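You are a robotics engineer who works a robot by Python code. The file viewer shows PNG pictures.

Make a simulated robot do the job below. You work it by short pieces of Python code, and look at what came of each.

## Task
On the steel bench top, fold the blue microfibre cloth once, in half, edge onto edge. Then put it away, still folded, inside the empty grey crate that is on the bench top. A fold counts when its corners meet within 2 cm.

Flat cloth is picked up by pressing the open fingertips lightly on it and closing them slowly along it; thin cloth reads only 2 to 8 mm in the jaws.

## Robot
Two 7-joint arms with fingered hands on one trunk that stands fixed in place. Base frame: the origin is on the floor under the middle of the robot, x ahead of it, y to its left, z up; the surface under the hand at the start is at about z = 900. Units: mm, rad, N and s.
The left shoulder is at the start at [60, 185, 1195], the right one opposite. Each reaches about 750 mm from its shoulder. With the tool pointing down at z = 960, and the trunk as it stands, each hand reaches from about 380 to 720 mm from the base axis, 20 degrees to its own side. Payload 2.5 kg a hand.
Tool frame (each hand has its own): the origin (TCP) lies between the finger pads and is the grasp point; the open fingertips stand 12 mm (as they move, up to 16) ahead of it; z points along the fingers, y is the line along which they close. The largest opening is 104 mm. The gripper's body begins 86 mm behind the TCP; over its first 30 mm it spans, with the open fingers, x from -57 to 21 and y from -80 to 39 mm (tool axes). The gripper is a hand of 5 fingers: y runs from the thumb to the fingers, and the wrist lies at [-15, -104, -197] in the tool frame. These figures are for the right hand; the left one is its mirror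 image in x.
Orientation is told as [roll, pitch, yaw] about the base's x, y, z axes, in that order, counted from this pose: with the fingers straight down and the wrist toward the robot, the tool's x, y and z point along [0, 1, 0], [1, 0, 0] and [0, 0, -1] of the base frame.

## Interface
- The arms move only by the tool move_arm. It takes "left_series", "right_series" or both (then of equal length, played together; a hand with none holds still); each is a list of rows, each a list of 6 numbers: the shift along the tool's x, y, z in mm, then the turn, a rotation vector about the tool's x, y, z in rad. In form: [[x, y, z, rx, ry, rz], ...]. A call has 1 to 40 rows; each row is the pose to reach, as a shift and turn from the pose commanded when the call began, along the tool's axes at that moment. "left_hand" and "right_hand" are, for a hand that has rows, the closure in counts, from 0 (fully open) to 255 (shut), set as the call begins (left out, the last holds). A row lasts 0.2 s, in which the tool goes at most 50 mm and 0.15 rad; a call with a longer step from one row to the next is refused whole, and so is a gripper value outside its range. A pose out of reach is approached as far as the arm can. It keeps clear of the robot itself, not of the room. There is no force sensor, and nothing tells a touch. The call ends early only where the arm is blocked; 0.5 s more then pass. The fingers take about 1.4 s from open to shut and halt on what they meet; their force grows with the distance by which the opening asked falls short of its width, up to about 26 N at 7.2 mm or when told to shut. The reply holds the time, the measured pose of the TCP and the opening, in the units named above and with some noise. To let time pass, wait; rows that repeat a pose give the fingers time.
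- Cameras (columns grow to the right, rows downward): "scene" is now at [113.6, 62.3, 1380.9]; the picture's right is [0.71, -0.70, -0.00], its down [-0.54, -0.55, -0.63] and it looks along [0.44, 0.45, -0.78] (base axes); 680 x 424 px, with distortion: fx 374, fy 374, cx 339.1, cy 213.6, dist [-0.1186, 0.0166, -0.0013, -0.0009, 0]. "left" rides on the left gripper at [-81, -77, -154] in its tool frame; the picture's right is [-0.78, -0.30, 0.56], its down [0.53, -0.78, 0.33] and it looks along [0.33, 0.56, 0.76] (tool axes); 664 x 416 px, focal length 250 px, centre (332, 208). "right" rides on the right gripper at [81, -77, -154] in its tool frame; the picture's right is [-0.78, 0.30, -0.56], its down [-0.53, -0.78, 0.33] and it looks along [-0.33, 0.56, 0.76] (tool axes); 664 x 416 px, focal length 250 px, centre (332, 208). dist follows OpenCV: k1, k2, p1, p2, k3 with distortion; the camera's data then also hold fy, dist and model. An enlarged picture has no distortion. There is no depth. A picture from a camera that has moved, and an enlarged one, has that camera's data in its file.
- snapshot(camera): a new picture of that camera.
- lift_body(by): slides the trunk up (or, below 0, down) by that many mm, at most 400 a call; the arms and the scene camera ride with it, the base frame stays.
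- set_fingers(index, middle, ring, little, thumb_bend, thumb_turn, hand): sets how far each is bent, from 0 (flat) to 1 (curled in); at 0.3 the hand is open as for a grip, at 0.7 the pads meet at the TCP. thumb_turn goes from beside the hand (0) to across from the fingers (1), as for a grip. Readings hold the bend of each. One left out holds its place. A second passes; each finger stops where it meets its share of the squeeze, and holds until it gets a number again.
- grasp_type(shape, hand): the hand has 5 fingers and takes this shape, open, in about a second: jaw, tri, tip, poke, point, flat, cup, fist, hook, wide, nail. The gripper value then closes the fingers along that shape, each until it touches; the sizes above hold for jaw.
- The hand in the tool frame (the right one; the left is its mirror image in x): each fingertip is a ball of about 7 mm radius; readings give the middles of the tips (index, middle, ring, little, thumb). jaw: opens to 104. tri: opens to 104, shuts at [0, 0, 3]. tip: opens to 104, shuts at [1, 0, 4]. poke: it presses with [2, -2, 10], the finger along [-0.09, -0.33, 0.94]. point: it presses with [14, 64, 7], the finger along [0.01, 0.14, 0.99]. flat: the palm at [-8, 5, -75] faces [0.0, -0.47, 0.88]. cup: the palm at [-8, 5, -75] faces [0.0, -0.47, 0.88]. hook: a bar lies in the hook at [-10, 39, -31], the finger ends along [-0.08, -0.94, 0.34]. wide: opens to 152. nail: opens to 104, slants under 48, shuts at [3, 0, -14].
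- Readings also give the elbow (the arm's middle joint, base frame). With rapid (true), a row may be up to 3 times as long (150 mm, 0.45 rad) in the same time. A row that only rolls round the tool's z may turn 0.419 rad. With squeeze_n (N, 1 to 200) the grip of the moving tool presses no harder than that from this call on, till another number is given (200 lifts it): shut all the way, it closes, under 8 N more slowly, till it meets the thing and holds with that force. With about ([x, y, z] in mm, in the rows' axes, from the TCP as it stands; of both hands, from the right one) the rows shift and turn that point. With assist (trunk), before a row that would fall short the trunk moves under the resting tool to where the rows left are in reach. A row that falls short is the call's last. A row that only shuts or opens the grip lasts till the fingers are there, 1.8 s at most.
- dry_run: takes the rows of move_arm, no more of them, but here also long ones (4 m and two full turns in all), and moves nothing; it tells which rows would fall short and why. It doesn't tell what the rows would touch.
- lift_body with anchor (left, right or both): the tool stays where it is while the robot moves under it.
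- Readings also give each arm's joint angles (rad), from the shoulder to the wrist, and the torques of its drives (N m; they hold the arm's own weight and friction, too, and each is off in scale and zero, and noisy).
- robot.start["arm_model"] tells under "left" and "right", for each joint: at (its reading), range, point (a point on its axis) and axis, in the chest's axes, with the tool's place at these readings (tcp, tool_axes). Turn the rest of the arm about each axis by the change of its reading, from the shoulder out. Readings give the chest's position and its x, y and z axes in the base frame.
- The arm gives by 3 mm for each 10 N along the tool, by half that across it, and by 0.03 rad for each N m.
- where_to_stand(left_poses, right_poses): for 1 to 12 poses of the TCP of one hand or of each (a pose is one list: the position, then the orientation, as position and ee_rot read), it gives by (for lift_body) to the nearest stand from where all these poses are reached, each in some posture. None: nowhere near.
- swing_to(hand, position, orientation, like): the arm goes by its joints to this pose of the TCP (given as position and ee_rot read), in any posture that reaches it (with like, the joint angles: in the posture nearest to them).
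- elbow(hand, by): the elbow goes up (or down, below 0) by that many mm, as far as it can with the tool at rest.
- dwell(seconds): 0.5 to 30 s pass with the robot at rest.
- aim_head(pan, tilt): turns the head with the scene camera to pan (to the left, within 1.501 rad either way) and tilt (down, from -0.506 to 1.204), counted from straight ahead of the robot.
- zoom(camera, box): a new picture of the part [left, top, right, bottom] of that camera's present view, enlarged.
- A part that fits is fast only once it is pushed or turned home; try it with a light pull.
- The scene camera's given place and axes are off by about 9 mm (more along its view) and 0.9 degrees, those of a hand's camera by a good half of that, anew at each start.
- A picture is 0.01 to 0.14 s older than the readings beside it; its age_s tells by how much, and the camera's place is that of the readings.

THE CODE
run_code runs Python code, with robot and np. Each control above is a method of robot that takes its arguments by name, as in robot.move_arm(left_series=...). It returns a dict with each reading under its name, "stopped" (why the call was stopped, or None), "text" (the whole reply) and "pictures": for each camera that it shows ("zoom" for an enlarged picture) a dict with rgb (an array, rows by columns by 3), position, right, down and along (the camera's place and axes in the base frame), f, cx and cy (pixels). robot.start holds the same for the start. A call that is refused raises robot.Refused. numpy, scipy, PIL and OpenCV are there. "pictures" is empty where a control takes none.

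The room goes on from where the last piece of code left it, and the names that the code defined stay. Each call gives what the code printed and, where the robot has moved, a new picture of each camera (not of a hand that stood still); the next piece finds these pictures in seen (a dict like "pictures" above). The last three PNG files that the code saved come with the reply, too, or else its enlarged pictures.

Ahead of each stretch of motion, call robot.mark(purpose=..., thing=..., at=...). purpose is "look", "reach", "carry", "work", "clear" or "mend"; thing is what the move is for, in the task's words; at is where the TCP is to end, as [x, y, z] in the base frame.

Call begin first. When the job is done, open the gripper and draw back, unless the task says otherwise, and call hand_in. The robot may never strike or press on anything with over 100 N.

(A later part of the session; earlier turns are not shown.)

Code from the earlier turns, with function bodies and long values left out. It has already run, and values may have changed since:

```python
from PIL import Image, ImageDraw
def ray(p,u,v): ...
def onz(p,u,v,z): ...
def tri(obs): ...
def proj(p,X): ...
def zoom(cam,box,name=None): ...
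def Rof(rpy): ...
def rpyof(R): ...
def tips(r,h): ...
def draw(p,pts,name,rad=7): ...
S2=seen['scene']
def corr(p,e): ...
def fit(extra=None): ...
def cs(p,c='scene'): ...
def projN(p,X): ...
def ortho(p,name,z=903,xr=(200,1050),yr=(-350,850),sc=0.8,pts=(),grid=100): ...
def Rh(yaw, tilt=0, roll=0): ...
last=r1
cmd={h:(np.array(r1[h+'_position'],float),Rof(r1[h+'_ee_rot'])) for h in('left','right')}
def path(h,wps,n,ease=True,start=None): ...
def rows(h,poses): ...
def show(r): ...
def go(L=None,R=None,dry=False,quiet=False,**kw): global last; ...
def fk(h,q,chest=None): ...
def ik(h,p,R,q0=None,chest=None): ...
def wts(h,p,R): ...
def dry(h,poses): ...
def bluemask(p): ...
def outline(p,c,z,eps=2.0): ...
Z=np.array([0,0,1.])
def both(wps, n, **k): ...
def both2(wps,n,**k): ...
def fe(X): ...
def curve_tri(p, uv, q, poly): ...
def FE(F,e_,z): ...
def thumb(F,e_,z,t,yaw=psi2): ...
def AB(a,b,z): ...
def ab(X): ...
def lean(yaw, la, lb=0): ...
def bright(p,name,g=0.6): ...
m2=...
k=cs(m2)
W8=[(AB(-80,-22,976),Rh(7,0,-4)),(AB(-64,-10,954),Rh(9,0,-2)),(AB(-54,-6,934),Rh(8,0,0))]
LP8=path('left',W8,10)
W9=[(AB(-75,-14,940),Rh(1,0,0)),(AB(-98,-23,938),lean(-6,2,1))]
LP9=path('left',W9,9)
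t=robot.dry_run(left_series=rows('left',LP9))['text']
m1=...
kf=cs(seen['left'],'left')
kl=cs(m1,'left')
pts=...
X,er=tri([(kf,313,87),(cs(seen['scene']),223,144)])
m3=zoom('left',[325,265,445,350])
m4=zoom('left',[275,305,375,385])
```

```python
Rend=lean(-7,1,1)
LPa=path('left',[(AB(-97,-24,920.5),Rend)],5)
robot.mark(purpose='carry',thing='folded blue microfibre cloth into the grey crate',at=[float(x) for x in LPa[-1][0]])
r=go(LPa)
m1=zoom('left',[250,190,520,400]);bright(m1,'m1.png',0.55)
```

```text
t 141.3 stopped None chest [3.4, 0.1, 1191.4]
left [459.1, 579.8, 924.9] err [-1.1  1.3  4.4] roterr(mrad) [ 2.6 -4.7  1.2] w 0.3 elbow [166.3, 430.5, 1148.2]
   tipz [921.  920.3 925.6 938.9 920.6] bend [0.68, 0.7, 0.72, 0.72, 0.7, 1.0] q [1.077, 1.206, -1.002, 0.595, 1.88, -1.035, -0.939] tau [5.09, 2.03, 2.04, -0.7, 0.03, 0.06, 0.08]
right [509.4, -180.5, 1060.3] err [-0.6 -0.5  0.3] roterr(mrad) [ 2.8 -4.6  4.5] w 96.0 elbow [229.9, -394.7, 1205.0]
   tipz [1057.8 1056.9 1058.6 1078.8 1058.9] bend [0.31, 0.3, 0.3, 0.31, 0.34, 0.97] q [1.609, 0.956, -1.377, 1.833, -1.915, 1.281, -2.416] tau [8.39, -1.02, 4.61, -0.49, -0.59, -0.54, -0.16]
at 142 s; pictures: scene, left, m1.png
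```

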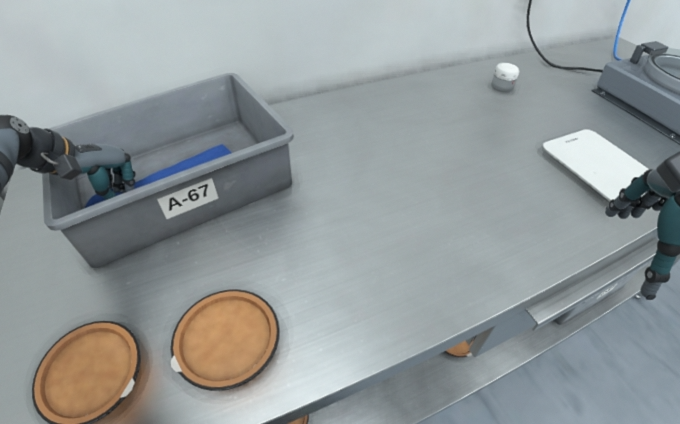

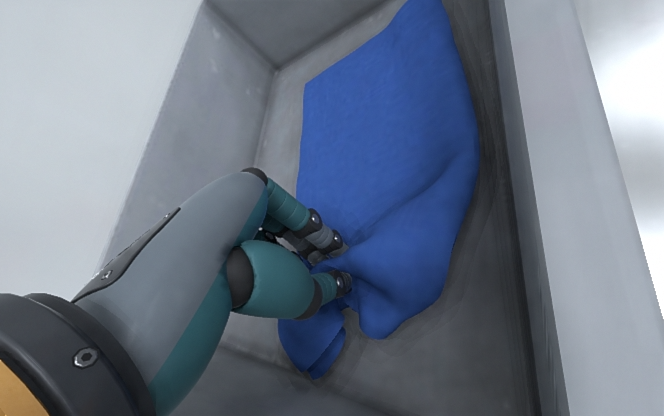

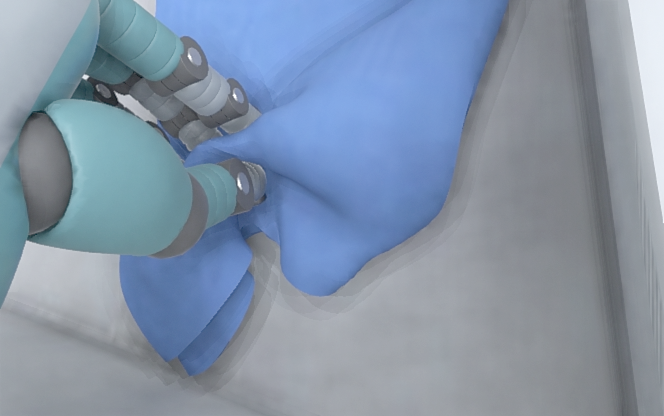

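```python
robot.mark(purpose='clear',thing='folded blue microfibre cloth in the grey crate',at=[float(x) for x in cmd['left'][0]])
r=go([(cmd['left'][0]+0.6*Z,cmd['left'][1])]*7,left_hand=100,squeeze_n=7)
print([ab(t) for t in tips(last,'left')])
m1=zoom('left',[240,170,530,410]);bright(m1,'m1.png',0.55)
```

```text
t 145.2 stopped None chest [4.6, 1.3, 1192.9]
left [457.3, 579.6, 922.1] err [-2.9  1.1  1. ] roterr(mrad) [ 5.1 -0.9 -0.8] w 42.9 elbow [161.4, 430.4, 1150.6]
   tipz [918.1 918.8 922.9 935.8 919.2] bend [0.55, 0.54, 0.58, 0.58, 0.53, 1.0] q [1.066, 1.211, -1.0, 0.607, 1.883, -1.03, -0.935] tau [6.6, 3.19, 2.95, -0.62, 0.44, 0.31, 0.11]
right [509.7, -179.9, 1060.2] err [-0.3  0.1  0.2] roterr(mrad) [ 0.9 -4.9  4.5] w 96.0 elbow [231.4, -395.1, 1202.2]
   tipz [1057.7 1056.8 1058.6 1078.8 1058.8] bend [0.31, 0.3, 0.3, 0.31, 0.34, 0.97] q [1.609, 0.958, -1.377, 1.834, -1.915, 1.281, -2.416] tau [8.8, -0.79, 4.65, -0.26, -0.6, -0.47, -0.11]
[array([-73.1, -16.9, 918.1]), array([-80.7,  -0.6, 918.8]), array([-93.9,   9.9, 922.9]), array([-99.5,  24.9, 935.8]), array([-126.1,  -41.5,  919.2])]
at 146 s; pictures: scene, left, m1.png
```

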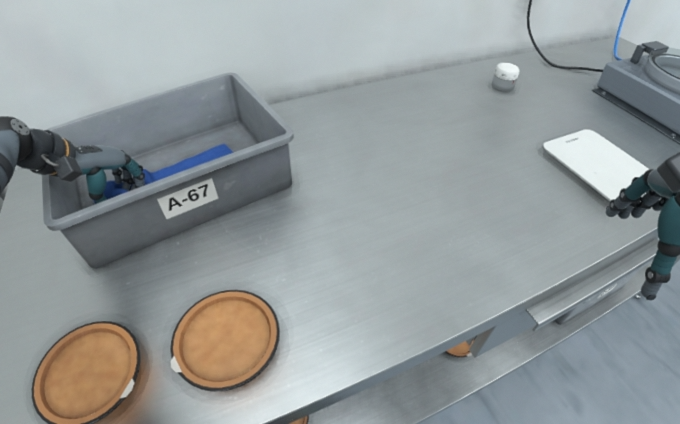

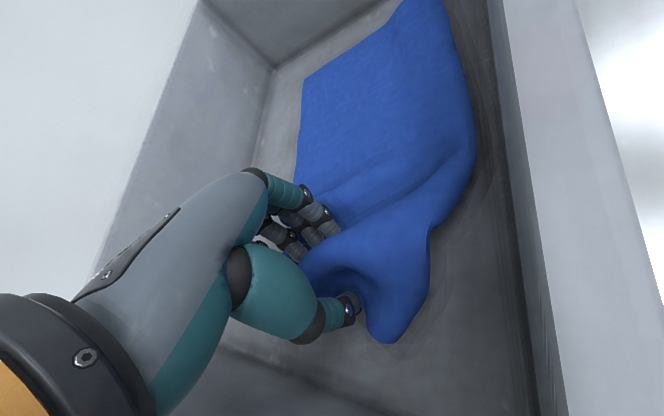

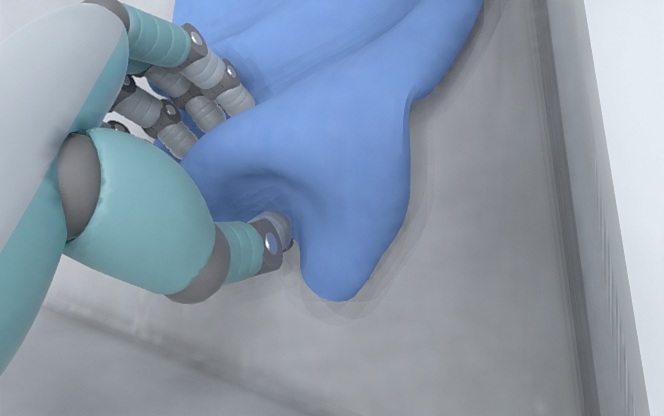

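```python
m1=zoom('left',[200,130,530,410]);bright(m1,'m1.png',0.55)
m2=zoom('scene',[60,130,200,220]);bright(m2,'m2.png',0.7)
kf=cs(seen['left'],'left')
X,er=tri([(kf,303,80),(cs(seen['scene']),225,144)]);print('open tail',ab(X),er)
print([ab(onz(kf,u,v,918))[:2] for u,v in [(445,8),(465,70),(476,150),(455,205),(430,232),(429,285),(392,343),(367,325)]])
```

```text
open tail [120.3  57.6 913.2] [1.0, 1.0]
[array([ 112. , -105.1]), array([  40.4, -116.8]), array([ -25.2, -120.1]), array([ -60.2, -107.1]), array([-76.6, -92.3]), array([-108.5,  -91.6]), array([-143.6,  -70.1]), array([-136.7,  -52.8])]
at 149 s; pictures: m1.png, m2.png
```

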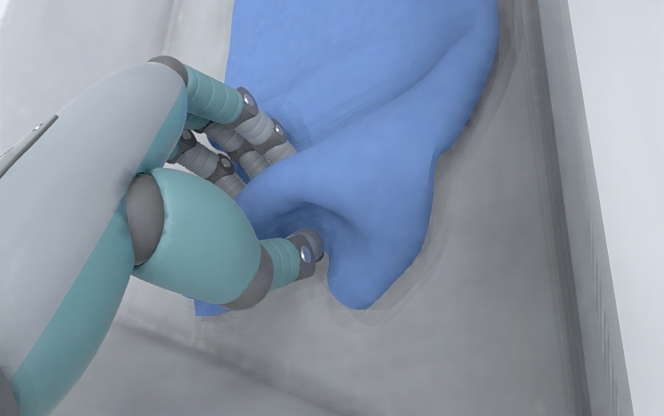

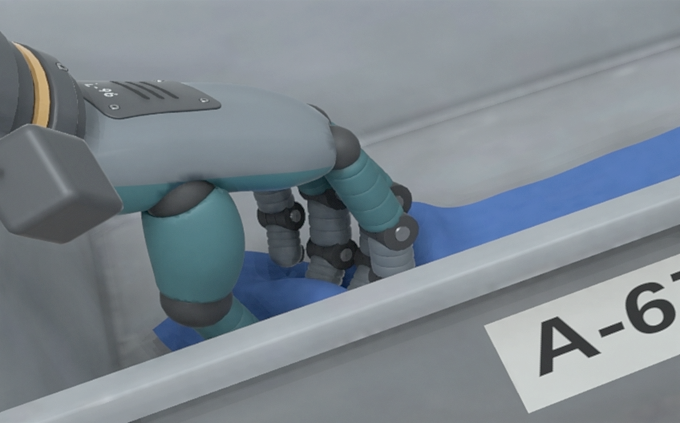

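```python
t=robot.dry_run(left_series=[[0,0,0,0,0,0]])['text'];print(t)
import re
tp=np.array(eval(re.search(r'(\[\[.*\]\])',t).group(1)));print([ab(x) for x in tp])
kl=cs(m1,'left');k=cs(m2)
for uv in [(195,315),(225,314)]: print([ab(onz(kl,*uv,zz)) for zz in (912,922,932)])
print([ab(onz(k,154,329,zz)) for zz in (912,922,932)],tri([(kl,195,315),(k,154,329)]))
```

```text
every row is in reach
left fingertips at the last pose, as now bent (base frame): [[477.0, 570.0, 918.0], [480.0, 587.0, 918.0], [476.0, 604.0, 923.0], [479.0, 619.0, 935.0], [436.0, 581.0, 919.0]]
[array([-78.5, -20.7, 918. ]), array([-86.4,  -5.3, 918. ]), array([-99.8,   5.8, 923. ]), array([-106.5,   19.6,  935. ]), array([-117.8,  -36.7,  919. ])]
[array([-165.4,   36.6,  912. ]), array([-162.4,   26.1,  922. ]), array([-159.4,   15.6,  932. ])]
[array([-160.3,   14.2,  912. ]), array([-157.7,    5.1,  922. ]), array([-155.,   -4.,  932.])]
[array([-167.3,   33.2,  912. ]), array([-164. ,   18.8,  922. ]), array([-160.6,    4.3,  932. ])] (array([445.2, 678.3, 902.7]), [1.1, 1.1])
at 151 s; pictures: scene, left
```

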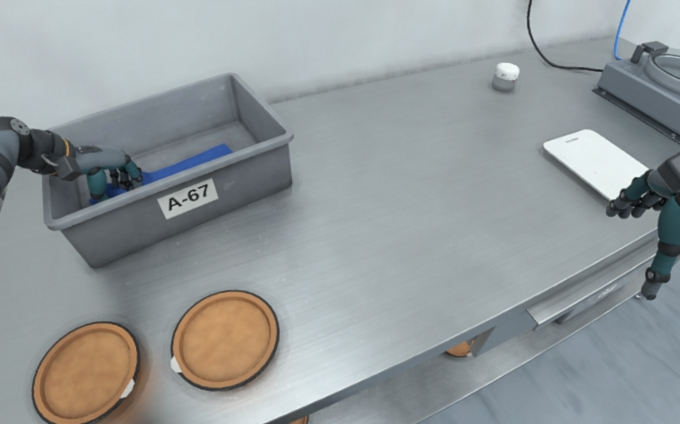

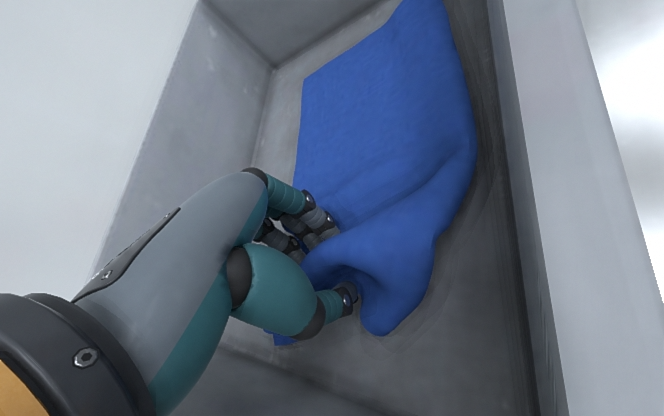

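```python
robot.mark(purpose='clear',thing='folded blue microfibre cloth in the grey crate',at=[float(x) for x in cmd['left'][0]])
r=go([(cmd['left'][0]-1.0*Z,cmd['left'][1])]*5,left_hand=92,squeeze_n=200)
print([ab(t) for t in tips(last,'left')])
```

```text
t 153.1 stopped None chest [4.5, 1.4, 1192.9]
left [458.1, 578.0, 922.5] err [-2.1 -0.5  2.4] roterr(mrad) [ 5.1 -0.9  1.2] w 67.4 elbow [161.5, 434.6, 1147.1]
   tipz [918.9 919.8 922.7 936.4 920.5] bend [0.42, 0.42, 0.44, 0.44, 0.45, 1.0] q [1.066, 1.21, -1.0, 0.606, 1.883, -1.028, -0.937] tau [6.98, 3.23, 3.12, 0.0, 0.56, 0.28, 0.17]
right [509.8, -179.9, 1060.1] err [-0.2  0.1  0.1] roterr(mrad) [ 0.9 -4.9  4.5] w 96.0 elbow [231.4, -395.1, 1202.2]
   tipz [1057.6 1056.7 1058.5 1078.7 1058.7] bend [0.31, 0.3, 0.3, 0.31, 0.34, 0.97] q [1.609, 0.958, -1.377, 1.834, -1.915, 1.281, -2.416] tau [8.91, -0.06, 4.74, 0.02, -0.6, -0.45, -0.12]
[array([-57.8,  -8.6, 918.9]), array([-66.8,   4.9, 919.8]), array([-76.9,  18.3, 922.7]), array([-83. ,  33.2, 936.4]), array([-135.3,  -45.7,  920.5])]
at 153 s; pictures: scene, left
```

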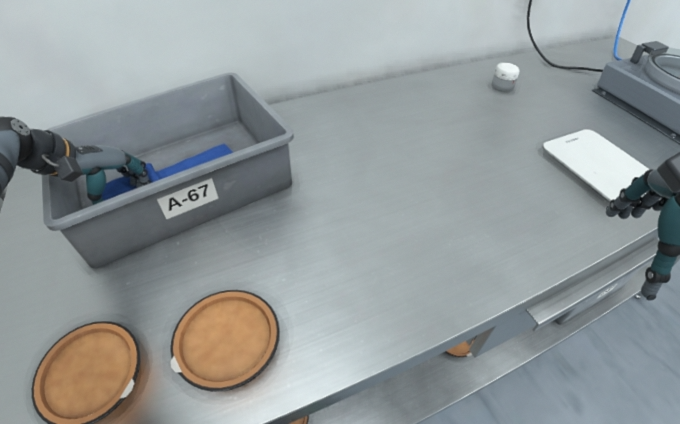

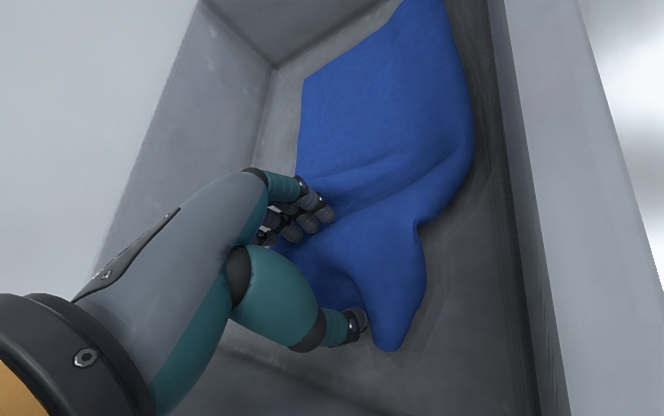

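```python
LPa=path('left',[(AB(-95,-23,950),lean(-6,1,1)),(AB(-70,-20,985),Rh(3,2))],5,ease=False)
LPb=path('left',[(AB(-20,-14,992),Rh(17,4)),(AB(22,-10,965),Rh(25,5))],7,start=LPa[-1])
t=robot.dry_run(left_series=rows('left',LPa+LPb+[(AB(24,-10,920),Rh(25,5)),(AB(68,-8,920),Rh(22,5))]))['text'];print(t)
if t.startswith('every'):
    robot.mark(purpose='mend',thing='rucks in the folded cloth',at=[float(x) for x in LPb[-1][0]])
    LPa=path('left',[(AB(-95,-23,950),lean(-6,1,1)),(AB(-70,-20,985),Rh(3,2))],6)
    r=go(LPa)
    m2=zoom('scene',[60,120,260,230]);bright(m2,'m2.png',0.75);m1=zoom('left',[250,60,600,410]);bright(m1,'m1.png',0.55)
```

```text
every row is in reach
left fingertips at the last pose, as now bent (base frame): [[639.0, 501.0, 921.0], [633.0, 517.0, 921.0], [627.0, 532.0, 925.0], [622.0, 547.0, 938.0], [562.0, 477.0, 914.0]]
t 157.2 stopped None chest [4.8, 0.5, 1195.4]
left [481.6, 566.7, 986.7] err [-2.6  1.3  1.7] roterr(mrad) [ 0.8  4.  -0.3] w 65.8 elbow [149.6, 438.7, 1170.0]
   tipz [ 982.9  983.9  987.7 1001.   983.1] bend [0.44, 0.44, 0.45, 0.44, 0.45, 1.0] q [1.197, 1.292, -1.04, 0.85, 1.691, -1.014, -0.503] tau [7.97, 2.4, 4.88, -0.39, 0.61, 0.69, 0.09]
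right [509.7, -180.0, 1060.1] err [-0.3  0.   0.1] roterr(mrad) [ 0.9 -4.9  4.5] w 96.1 elbow [234.0, -395.8, 1203.7]
   tipz [1057.6 1056.7 1058.5 1078.7 1058.7] bend [0.31, 0.3, 0.3, 0.31, 0.34, 0.97] q [1.588, 0.958, -1.358, 1.838, -1.925, 1.285, -2.417] tau [9.16, -0.71, 4.69, 0.0, -0.6, -0.47, -0.09]
at 158 s; pictures: scene, left, m2.png, m1.png
```

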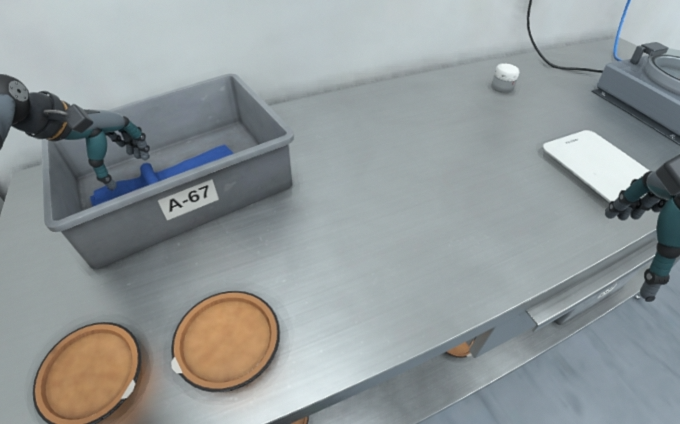

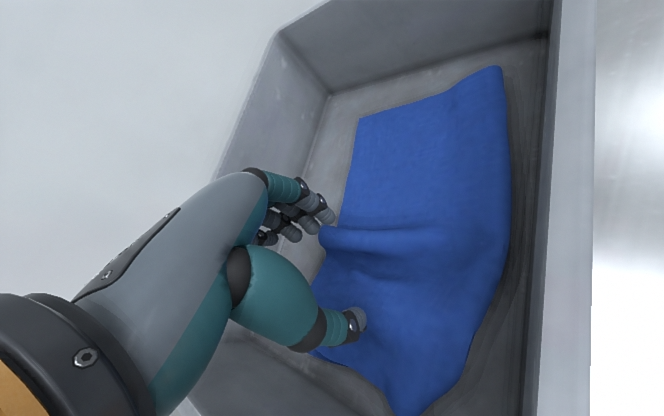

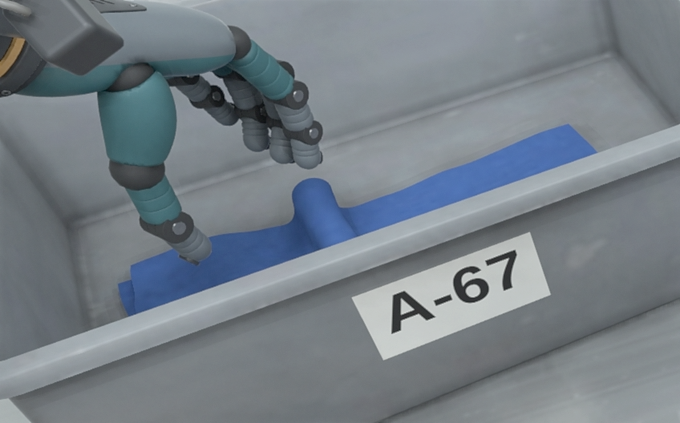

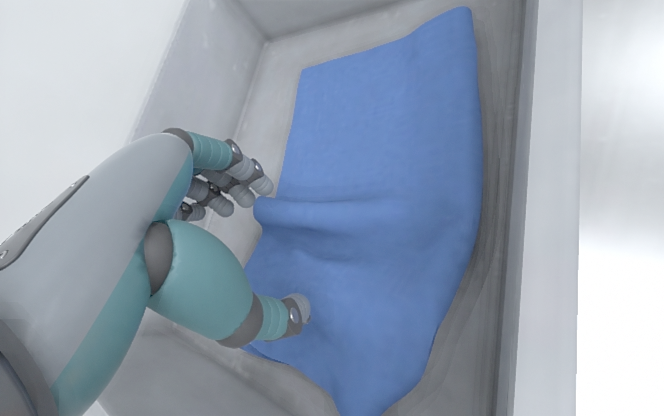

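```python
kf=cs(seen['left'],'left');kl=cs(m1,'left');k=cs(m2)
X,er=tri([(kl,302,70),(k,570,125)]);print('open tail',ab(X),er,'fold tail',[ab(onz(kl,468,8,zz)) for zz in (915,925)])
X,er=tri([(kl,253,208),(k,312,179)]);print('ruck top',ab(X),er)
print('left top',[ab(onz(k,131,264,zz)) for zz in (912,916,922)],'left low',[ab(onz(k,119,284,zz)) for zz in (908,912)])
print('open edge',[ab(onz(k,u,v,913))[:2] for u,v in [(200,236),(270,227),(290,222),(340,210),(400,190),(480,157)]])
print('fold edge',[ab(onz(kf,u,v,917))[:2] for u,v in [(503,80),(510,170),(506,255),(478,330),(462,375),(425,412)]])
print('left edge',[ab(onz(kf,u,v,915))[:2] for u,v in [(310,355),(350,368),(385,395),(395,414)]])
print('ruck foot far side',[ab(onz(kf,u,v,914))[:2] for u,v in [(340,225),(400,224),(440,222),(480,215)]])
```

```text
open tail [120.4  57.7 912.4] [0.3, 0.3] fold tail [array([151.6, -94.9, 915. ]), array([141.3, -96.6, 925. ])]
ruck top [-44.6  46.1 939.2] [2.4, 2.4]
left top [array([-155.5,   62.3,  912. ]), array([-154.3,   56.3,  916. ]), array([-152.4,   47.3,  922. ])] left low [array([-164.9,   52.3,  908. ]), array([-163.6,   46.4,  912. ])]
open edge [array([-115.6,   66.5]), array([-76.8,  52.3]), array([-65.2,  50.7]), array([-35.8,  46. ]), array([ 1.9, 46.3]), array([56.4, 53.5])]
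fold edge [array([ 132.3, -100.1]), array([  38.3, -114.1]), array([ -31.6, -118.1]), array([ -88.4, -107.2]), array([-120.5, -101.4]), array([-153.5,  -82.1])]
left edge [array([-162.3,   30.1]), array([-154. ,  -15.8]), array([-158.3,  -51. ]), array([-166.2,  -61.4])]
ruck foot far side [array([-26.8,  39.4]), array([-17.1, -31.1]), array([-10.8, -67.4]), array([ -1.2, -97.4])]
at 158 s; pictures: none, as the robot has not moved
```

```python
Rs=Rh(35,6)
LPb=path('left',[(AB(-25,-8,988),Rh(18,4)),(AB(20,2,960),Rh(32,6)),(AB(27,3,932),Rs),(AB(27,3,920),Rs)],13)
LPc=path('left',[(AB(54,3,920),Rh(26,6))],7,start=LPb[-1])
t=robot.dry_run(left_series=rows('left',LPb+LPc))['text'];print(t)
for p,R in (LPb[-1],LPc[-1]): print('cam',ab(p+R@np.array([-81,-77,-154.])),'back',ab(p+R@np.array([0,-85,-108.])),ik('left',p,R)[0].round(2).tolist())
if t.startswith('every'):
    robot.mark(purpose='mend',thing='ruck in the folded cloth',at=[float(x) for x in LPb[-1][0]])
    r=go(LPb,left_hand=235)
    print([ab(t) for t in tips(last,'left')])
```

```text
every row is in reach
left fingertips at the last pose, as now bent (base frame): [[634.0, 521.0, 921.0], [626.0, 536.0, 921.0], [620.0, 551.0, 925.0], [613.0, 566.0, 939.0], [558.0, 492.0, 914.0]]
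cam [  75.8 -110.  1065.1] back [  -2.3  -88.2 1018.5] [1.17, 0.96, -1.16, 0.78, 0.97, -0.79, 0.57]
cam [  84.5 -116.2 1065.1] back [  10.8  -82.5 1018.5] [1.23, 0.87, -1.21, 0.61, 1.19, -0.72, 0.26]
t 163.7 stopped None chest [4.8, 1.4, 1192.1]
left [574.7, 525.7, 922.2] err [-0.6  0.6  2.2] roterr(mrad) [-4.5 -2.3  0.6] w 6.8 elbow [213.8, 399.7, 1144.0]
   tipz [920.4 919.  923.5 934.6 918.2] bend [0.67, 0.67, 0.66, 0.66, 0.67, 1.0] q [1.222, 1.0, -1.274, 0.846, 1.012, -0.787, 0.635] tau [8.65, 1.46, 3.65, -0.21, -0.33, 0.53, 0.14]
right [507.3, -179.5, 1059.5] err [-2.7  0.5 -0.5] roterr(mrad) [ 0.9 -4.9  4.5] w 96.1 elbow [231.9, -396.6, 1201.3]
   tipz [1057.  1056.1 1057.9 1078.1 1058.1] bend [0.31, 0.3, 0.3, 0.31, 0.34, 0.97] q [1.592, 0.958, -1.356, 1.84, -1.923, 1.29, -2.416] tau [8.4, -0.5, 4.49, -0.55, -0.57, -0.55, -0.16]
[array([ 35.6,  12.6, 920.4]), array([ 19. ,  17.9, 919. ]), array([  4.2,  22.8, 923.5]), array([-11.2,  28.1, 934.6]), array([ 22.5,  -7.9, 918.2])]
at 164 s; pictures: scene, left
```

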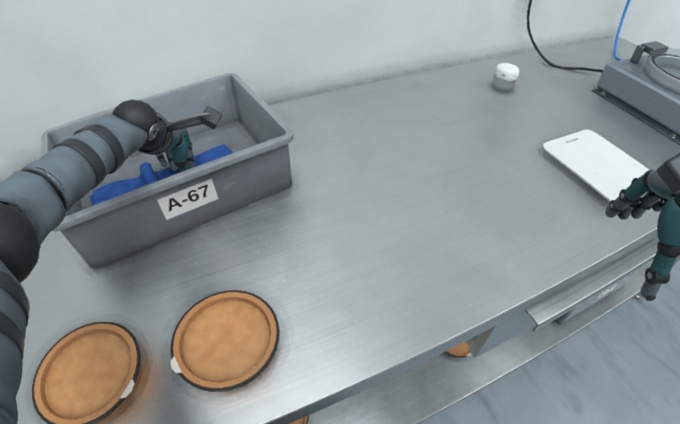

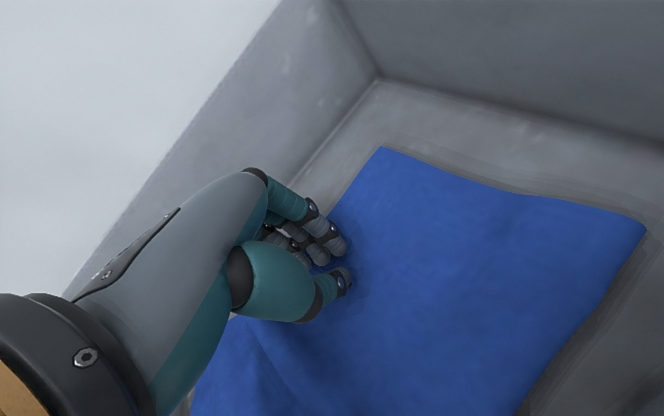

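```python
st=(AB(28,3,918.7),Rs)
LPc=[st]+path('left',[(AB(57,4,918.7),Rh(26,6))],7,start=st)
robot.mark(purpose='mend',thing='ruck in the folded cloth',at=[float(x) for x in LPc[-1][0]])
r=go(LPc)
m2=zoom('scene',[60,100,270,230]);bright(m2,'m2.png',0.75)
```

```text
t 166.7 stopped None chest [5.1, 1.5, 1192.1]
left [598.4, 508.4, 920.9] err [-1.4  0.7  2.2] roterr(mrad) [-0.8  1.5  2.2] w 4.2 elbow [238.3, 381.3, 1141.1]
   tipz [917.9 919.  922.2 933.5 918.7] bend [0.7, 0.69, 0.7, 0.71, 0.72, 1.0] q [1.239, 0.892, -1.223, 0.663, 1.169, -0.731, 0.304] tau [10.1, 1.32, 3.26, -0.23, 0.13, 0.63, 0.09]
right [507.7, -179.5, 1059.3] err [-2.3  0.5 -0.7] roterr(mrad) [ 0.9 -4.9  4.5] w 96.1 elbow [231.9, -396.6, 1201.3]
   tipz [1056.8 1055.9 1057.7 1077.9 1057.9] bend [0.31, 0.3, 0.3, 0.31, 0.34, 0.97] q [1.592, 0.958, -1.356, 1.838, -1.923, 1.29, -2.417] tau [8.55, -0.4, 4.78, -0.29, -0.57, -0.47, -0.1]
at 168 s; pictures: scene, left, m2.png
```

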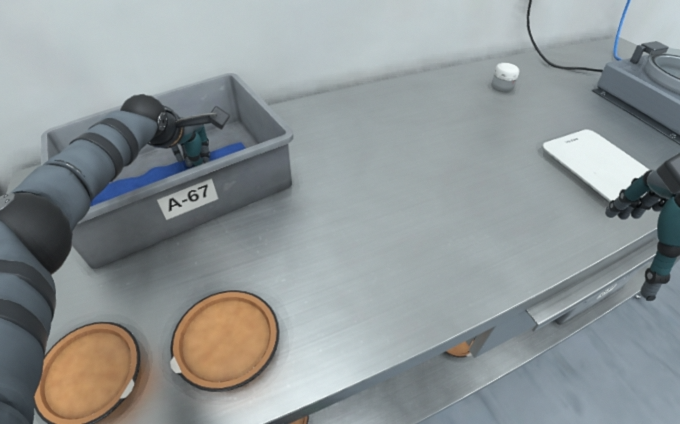

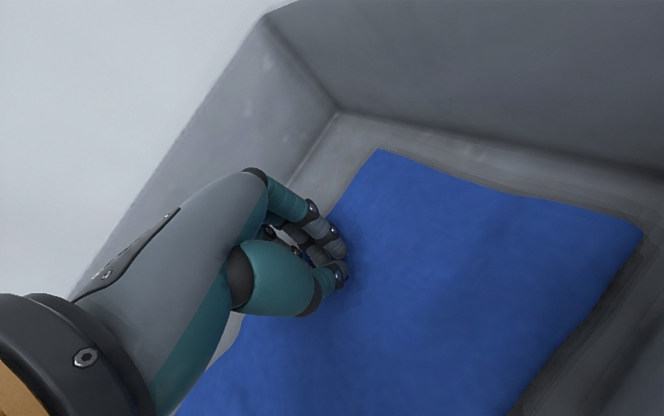

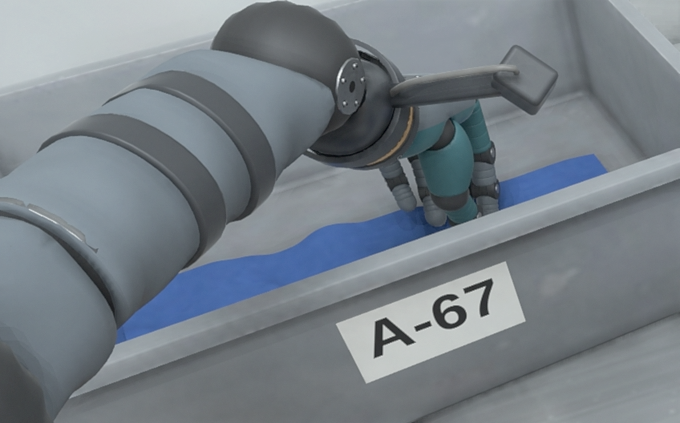

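```python
m1=zoom('left',[345,130,465,205]);bright(m1,'m1.png',0.5)
m3=zoom('left',[440,140,664,280]);bright(m3,'m3.png',0.5)
kf=cs(seen['left'],'left')
print([ab(onz(kf,u,v,z_)) for u,v,z_ in [(378,149,913),(520,197,913),(641,232,920),(340,110,906)]])
print([ab(onz(cs(m2),u,v,913))[:2] for u,v in [(595,154),(500,182),(400,211),(340,224),(280,252),(185,271)]])
```

```text
[array([153.1,  42.9, 913. ]), array([154.2, -68.2, 913. ]), array([ 154.1, -112.8,  920. ]), array([184.9, 136.9, 906. ])]
[array([153.8,  43.5]), array([84.2, 47.4]), array([15.2, 51.9]), array([-23.3,  59.3]), array([-63.9,  50.1]), array([-120.3,   63.1])]
at 170 s; pictures: m1.png, m3.png
```

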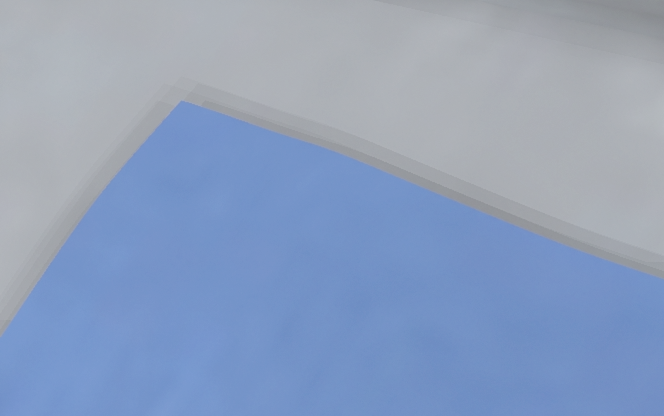

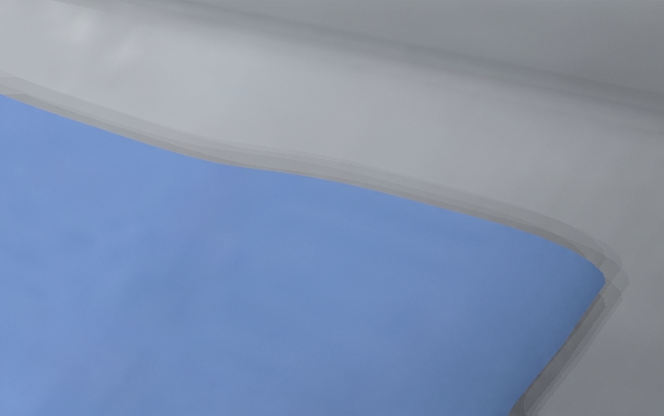

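```python
Rv=Rh(48,8,12)
LPd=path('left',[(AB(57,3,945),Rh(27,6)),(AB(70,-8,1000),Rh(37,7,5)),(AB(82,-22,1062),Rv)],11)
p,R=LPd[-1];camp=p+R@np.array([-81,-77,-154.]);print('cam',ab(camp))
pc={'position':camp,'right':R@np.array([-0.78,-0.30,0.56]),'down':R@np.array([0.53,-0.78,0.33]),'along':R@np.array([0.33,0.56,0.76]),'f':250,'cx':332,'cy':208}
print([proj(pc,AB(*x)) for x in [(153,43,913),(154,-113,915),(-160,55,913)]])
t=robot.dry_run(left_series=rows('left',LPd))['text'];print(t)
if t.startswith('every'):
    robot.mark(purpose='clear',thing='folded blue microfibre cloth in the grey crate',at=[float(x) for x in LPd[-1][0]])
    r=go(LPd)
    m2=zoom('scene',[60,100,270,230]);bright(m2,'m2.png',0.75)
    u,v=proj(cs(seen['left'],'left'),AB(150,30,913))
    m1=zoom('left',[int(u-45),int(v-30),int(u+55),int(v+33)]);bright(m1,'m1.png',0.6)
```

```text
cam [ 184.9 -125.8 1183.8]
[array([452.2, 199.7]), array([577.8, 342.1]), array([297. , 315.2])]
every row is in reach
left fingertips at the last pose, as now bent (base frame): [[612.0, 476.0, 1059.0], [600.0, 486.0, 1064.0], [585.0, 492.0, 1068.0], [575.0, 500.0, 1084.0], [598.0, 468.0, 1060.0]]
t 175.8 stopped None chest [4.5, 1.2, 1193.9]
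left [602.6, 472.4, 1061.6] err [-1.4  0.5 -0.4] roterr(mrad) [-2.1 -1.4  2.9] w 8.5 elbow [278.4, 347.2, 1203.2]
   tipz [1057.9 1061.1 1069.7 1083.4 1057.5] bend [0.67, 0.67, 0.66, 0.67, 0.67, 1.0] q [1.609, 0.714, -1.391, 0.763, 0.716, -1.36, 0.845] tau [12.04, 0.0, 3.25, -0.1, -1.12, 0.5, 0.17]
right [507.8, -179.6, 1059.2] err [-2.2  0.4 -0.8] roterr(mrad) [ 2.8 -4.6  4.5] w 96.1 elbow [231.9, -396.6, 1201.3]
   tipz [1056.7 1055.8 1057.5 1077.7 1057.8] bend [0.31, 0.3, 0.3, 0.31, 0.34, 0.97] q [1.592, 0.96, -1.356, 1.841, -1.923, 1.29, -2.416] tau [8.7, -0.62, 4.7, -0.24, -0.58, -0.48, -0.14]
at 177 s; pictures: scene, left, m2.png, m1.png
```

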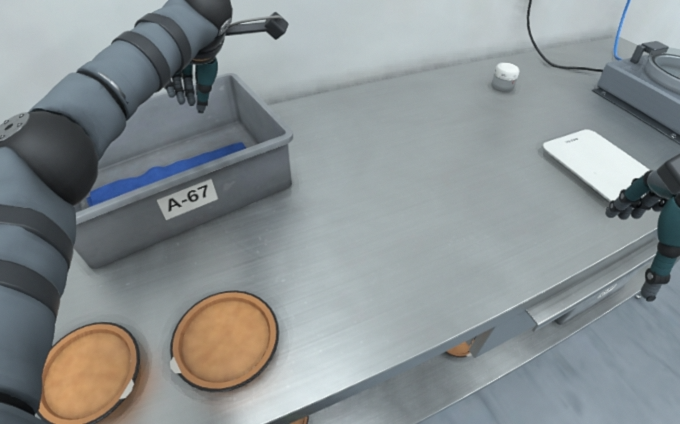

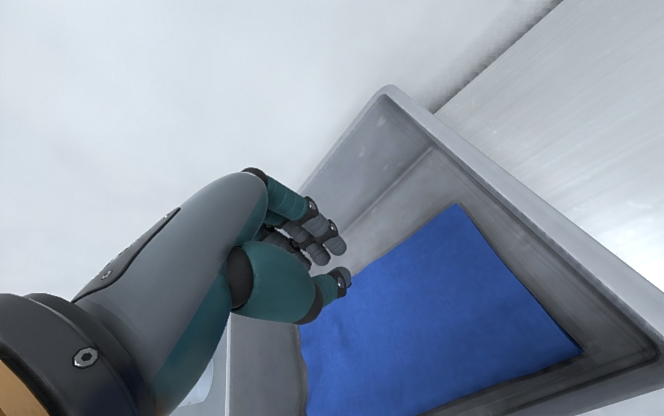

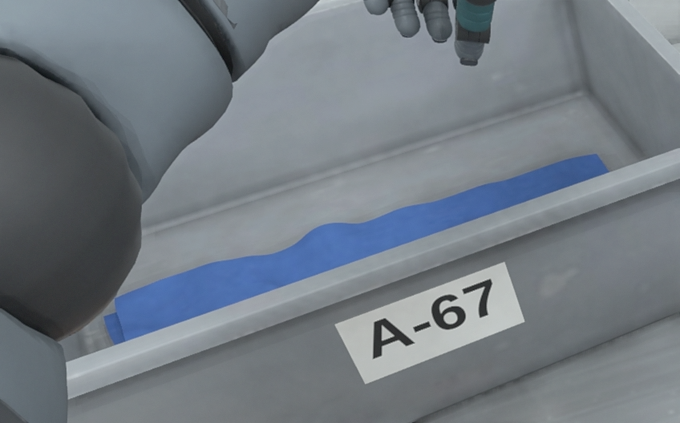

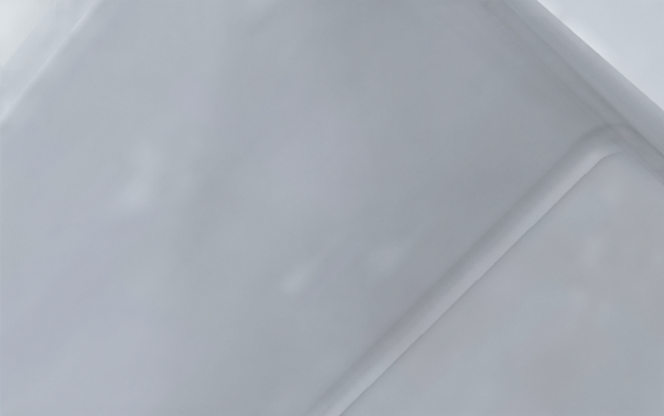

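```python
m1=zoom('left',[420,190,520,255]);bright(m1,'m1.png',0.55)
m3=zoom('left',[440,190,620,370]);bright(m3,'m3.png',0.55)
m2=zoom('scene',[75,175,135,215]);bright(m2,'m2.png',0.7)
```

```text
at 181 s; pictures: m1.png, m3.png, m2.png
```

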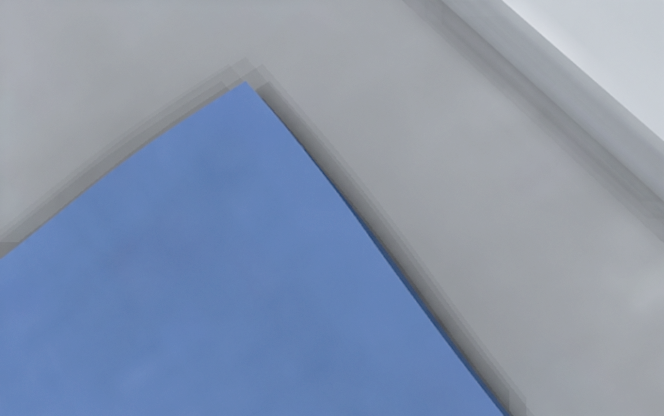

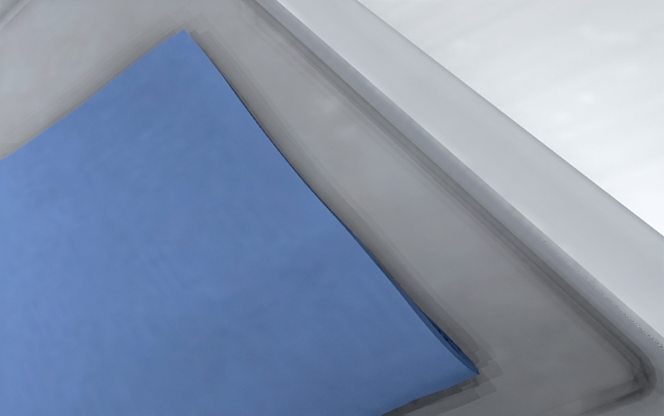

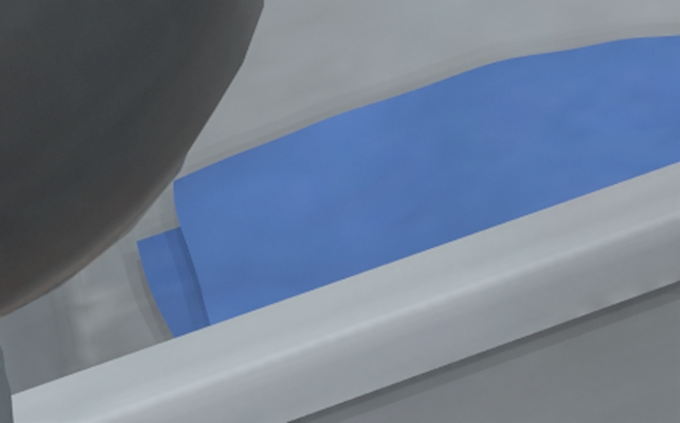

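```python
k=cs(m2);kl=cs(m1,'left')
for zt in (913,916,919):
    A_=onz(k,174,181,zt);B_=onz(k,137,242,909);print('left',ab(A_),ab(B_),np.linalg.norm(A_-B_))
A_=onz(kl,245,82,913)
for uv in [(265,103),(285,125)]:
    B_=onz(kl,*uv,909);print('tail',ab(A_),ab(B_),np.linalg.norm(A_-B_))
```

```text
left [-161.6   58.4  913. ] [-170.7   49.3  909. ] 13.460101696288303
left [-160.7   53.9  916. ] [-170.7   49.3  909. ] 13.065159182725028
left [-159.7   49.4  919. ] [-170.7   49.3  909. ] 14.853648602148159
tail [154.3  42.7 913. ] [154.   39.3 909. ] 5.218645748414357
tail [154.3  42.7 913. ] [154.1  33.6 909. ] 9.921799371947861
at 181 s; pictures: none, as the robot has not moved
```

```python
m2_keep=m2
Rv=Rh(42,0,0)
LPe=path('left',[(AB(30,-70,1105),Rh(46,6,8)),(np.array([345,470,1125.]),Rv)],14)
p,R=LPe[-1];camp=p+R@np.array([-81,-77,-154.]);print('cam',ab(camp),ab(p))
pc={'position':camp,'right':R@np.array([-0.78,-0.30,0.56]),'down':R@np.array([0.53,-0.78,0.33]),'along':R@np.array([0.33,0.56,0.76]),'f':250,'cx':332,'cy':208}
print([proj(pc,AB(*x)) for x in [(153,43,913),(-165,-100,915),(-162,55,913)]])
t=robot.dry_run(left_series=rows('left',LPe))['text'];print(t)
q=None
for p,R in LPe[1::4]:
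    q,er,pts=ik('left',p,R,q);print(ab(p),round(er,1),np.round(q,2).tolist(),'elbow',pts[3])
```

```text
cam [ -58.  -270.9 1279. ] [-123.2 -180.1 1125. ]
[array([459.6,  72.8]), array([364.5, 255.9]), array([325.7, 194.4])]
every row is in reach
left fingertips at the last pose, as now bent (base frame): [[355.0, 473.0, 1122.0], [344.0, 485.0, 1122.0], [334.0, 498.0, 1126.0], [325.0, 510.0, 1138.0], [334.0, 462.0, 1123.0]]
[  68.4  -35.7 1077.2] 0.0 [1.63, 0.79, -1.38, 0.9, 0.74, -1.42, 0.85] elbow [ 263.3  363.4 1208.8]
[   9.7  -85.4 1110. ] 0.0 [1.66, 1.13, -1.31, 1.41, 0.87, -1.6, 0.91] elbow [ 192.8  420.1 1211.5]
[ -68.5 -142.9 1122.6] 0.0 [1.71, 1.48, -1.25, 1.79, 1.07, -1.67, 0.91] elbow [ 102.8  451.6 1206.2]
[-123.2 -180.1 1125. ] 0.0 [1.76, 1.72, -1.22, 1.96, 1.22, -1.67, 0.85] elbow [  38.5  454.2 1197. ]
at 183 s; pictures: scene
```

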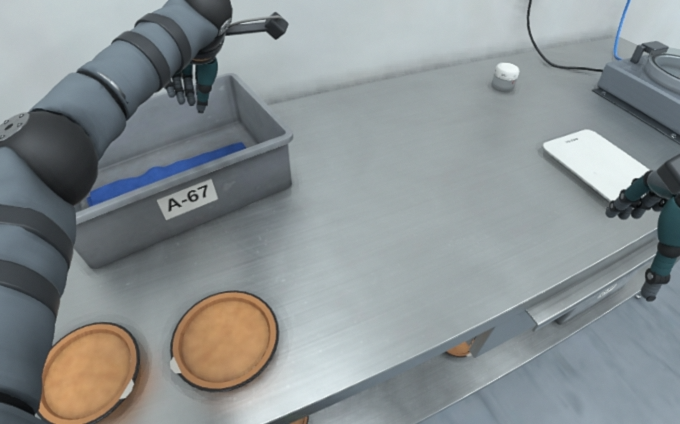

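```python
def view(p,R):
    camp=p+R@np.array([-81,-77,-154.])
    pc={'position':camp,'right':R@np.array([-0.78,-0.30,0.56]),'down':R@np.array([0.53,-0.78,0.33]),'along':R@np.array([0.33,0.56,0.76]),'f':250,'cx':332,'cy':208}
    return ab(camp),proj(pc,AB(-162,55,913))
Rv=Rh(52,0,0);pe=AB(-160,-165,1125)
print(pe,view(pe,Rv))
LPe=path('left',[(AB(25,-65,1105),Rh(49,6,8)),(pe,Rv)],14)
t=robot.dry_run(left_series=rows('left',LPe))['text'];print(t)
if t.startswith('every') and view(pe,Rv)[1][0]>345:
    robot.mark(purpose='clear',thing='grey crate',at=[float(x) for x in pe])
    r=go(LPe,left_hand=0)
    cur=robot.snapshot(camera='left')['pictures']['left']
    u,v=proj(cs(cur,'left'),AB(-162,45,913))
    m1=zoom('left',[int(u-45),int(v-28),int(u+55),int(v+35)]);bright(m1,'m1.png',0.6)
    m3=zoom('left',[310,50,560,300]);bright(m3,'m3.png',0.6)
```

```text
[ 324.8  504.3 1125. ] (array([ -80.1, -243.1, 1279. ]), array([357.8, 173.5]))
every row is in reach
left fingertips at the last pose, as now bent (base frame): [[334.0, 509.0, 1122.0], [321.0, 520.0, 1122.0], [309.0, 530.0, 1126.0], [298.0, 541.0, 1138.0], [315.0, 495.0, 1123.0]]
t 189.1 stopped None chest [3.0, 1.2, 1192.1]
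left [323.0, 505.5, 1126.8] err [-1.8  1.2  1.8] roterr(mrad) [ 4.6 -2.3  2.4] w 98.9 elbow [19.5, 450.7, 1196.7]
   tipz [1124.8 1123.  1126.8 1145.1 1125.7] bend [0.31, 0.3, 0.3, 0.33, 0.13, 0.97] q [1.686, 1.777, -1.143, 1.927, 1.175, -1.721, 0.906] tau [3.58, -1.11, 5.29, -1.53, -0.94, 0.47, 0.13]
right [507.6, -179.0, 1059.2] err [-2.4  1.  -0.8] roterr(mrad) [-1.3 -4.3  3.5] w 96.1 elbow [232.2, -395.2, 1200.2]
   tipz [1056.6 1055.8 1057.6 1077.8 1057.9] bend [0.31, 0.3, 0.3, 0.31, 0.34, 0.97] q [1.592, 0.955, -1.356, 1.831, -1.922, 1.288, -2.421] tau [8.8, -0.03, 4.69, -0.27, -0.56, -0.5, -0.12]
at 191 s; pictures: scene, left, m1.png, m3.png
```

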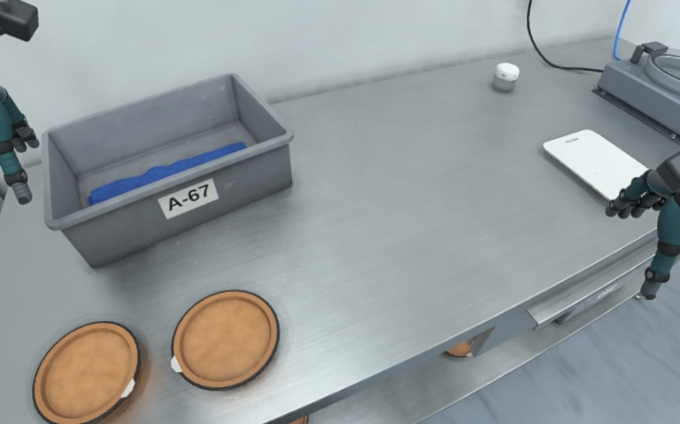

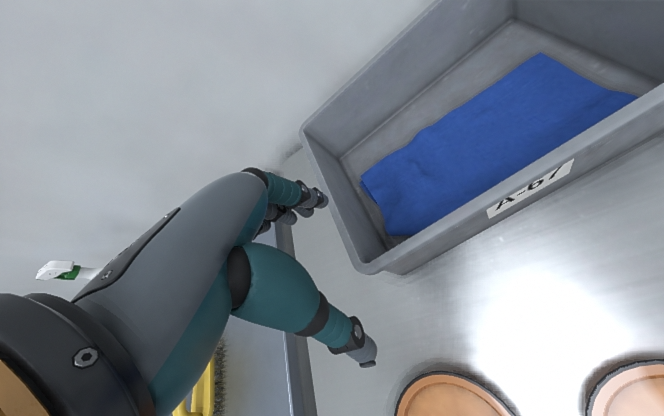

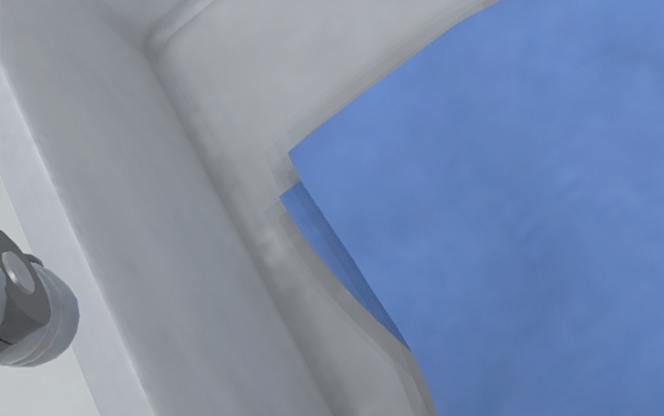

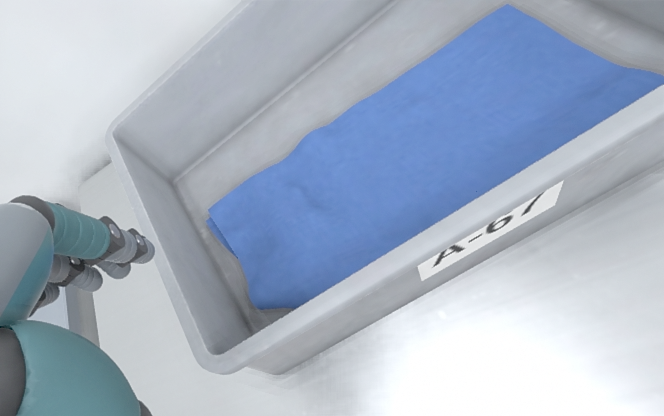

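```python
kl=cs(m1,'left');k=cs(m2_keep)
A_,e1_=tri([(kl,289,153),(k,174,181)]);B_,e2_=tri([(kl,279,197),(k,137,242)])
print(ab(A_),e1_,ab(B_),e2_,np.linalg.norm(A_-B_))
for zt in (913,917): print(zt,np.linalg.norm(onz(kl,289,153,zt)-onz(kl,279,197,909)))
now=robot.snapshot(camera='scene')['pictures']['scene']
o0=ortho(cs(S2),None,z=1020,xr=(150,950),yr=(-350,850),sc=0.6);o1=ortho(cs(now),None,z=1020,xr=(150,950),yr=(-350,850),sc=0.6)
Image.fromarray(((o0.astype(int)+o1)//2).astype('u1')).save('cmp.png')
```

```text
[-160.7   56.   914.6] [0.4, 0.4] [-170.5   50.2  908.3] [0.3, 0.3] 13.058348966129236
913 12.808706727118796
917 13.80207492535515
at 193 s; pictures: cmp.png
```

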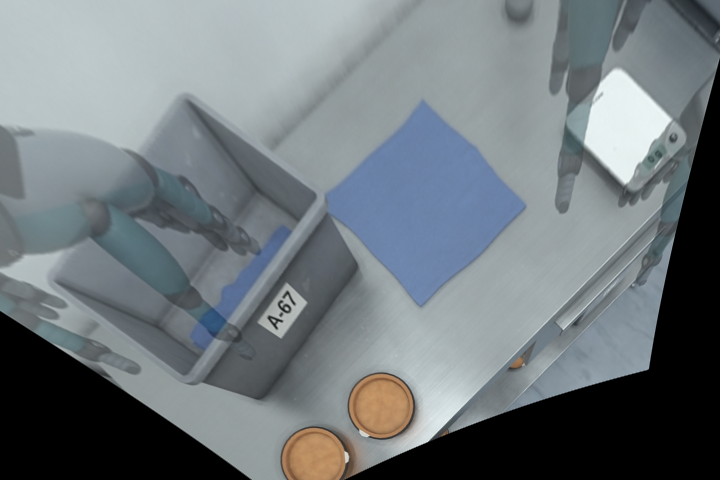

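Request:
hand_in()

```text
Handed in.
```

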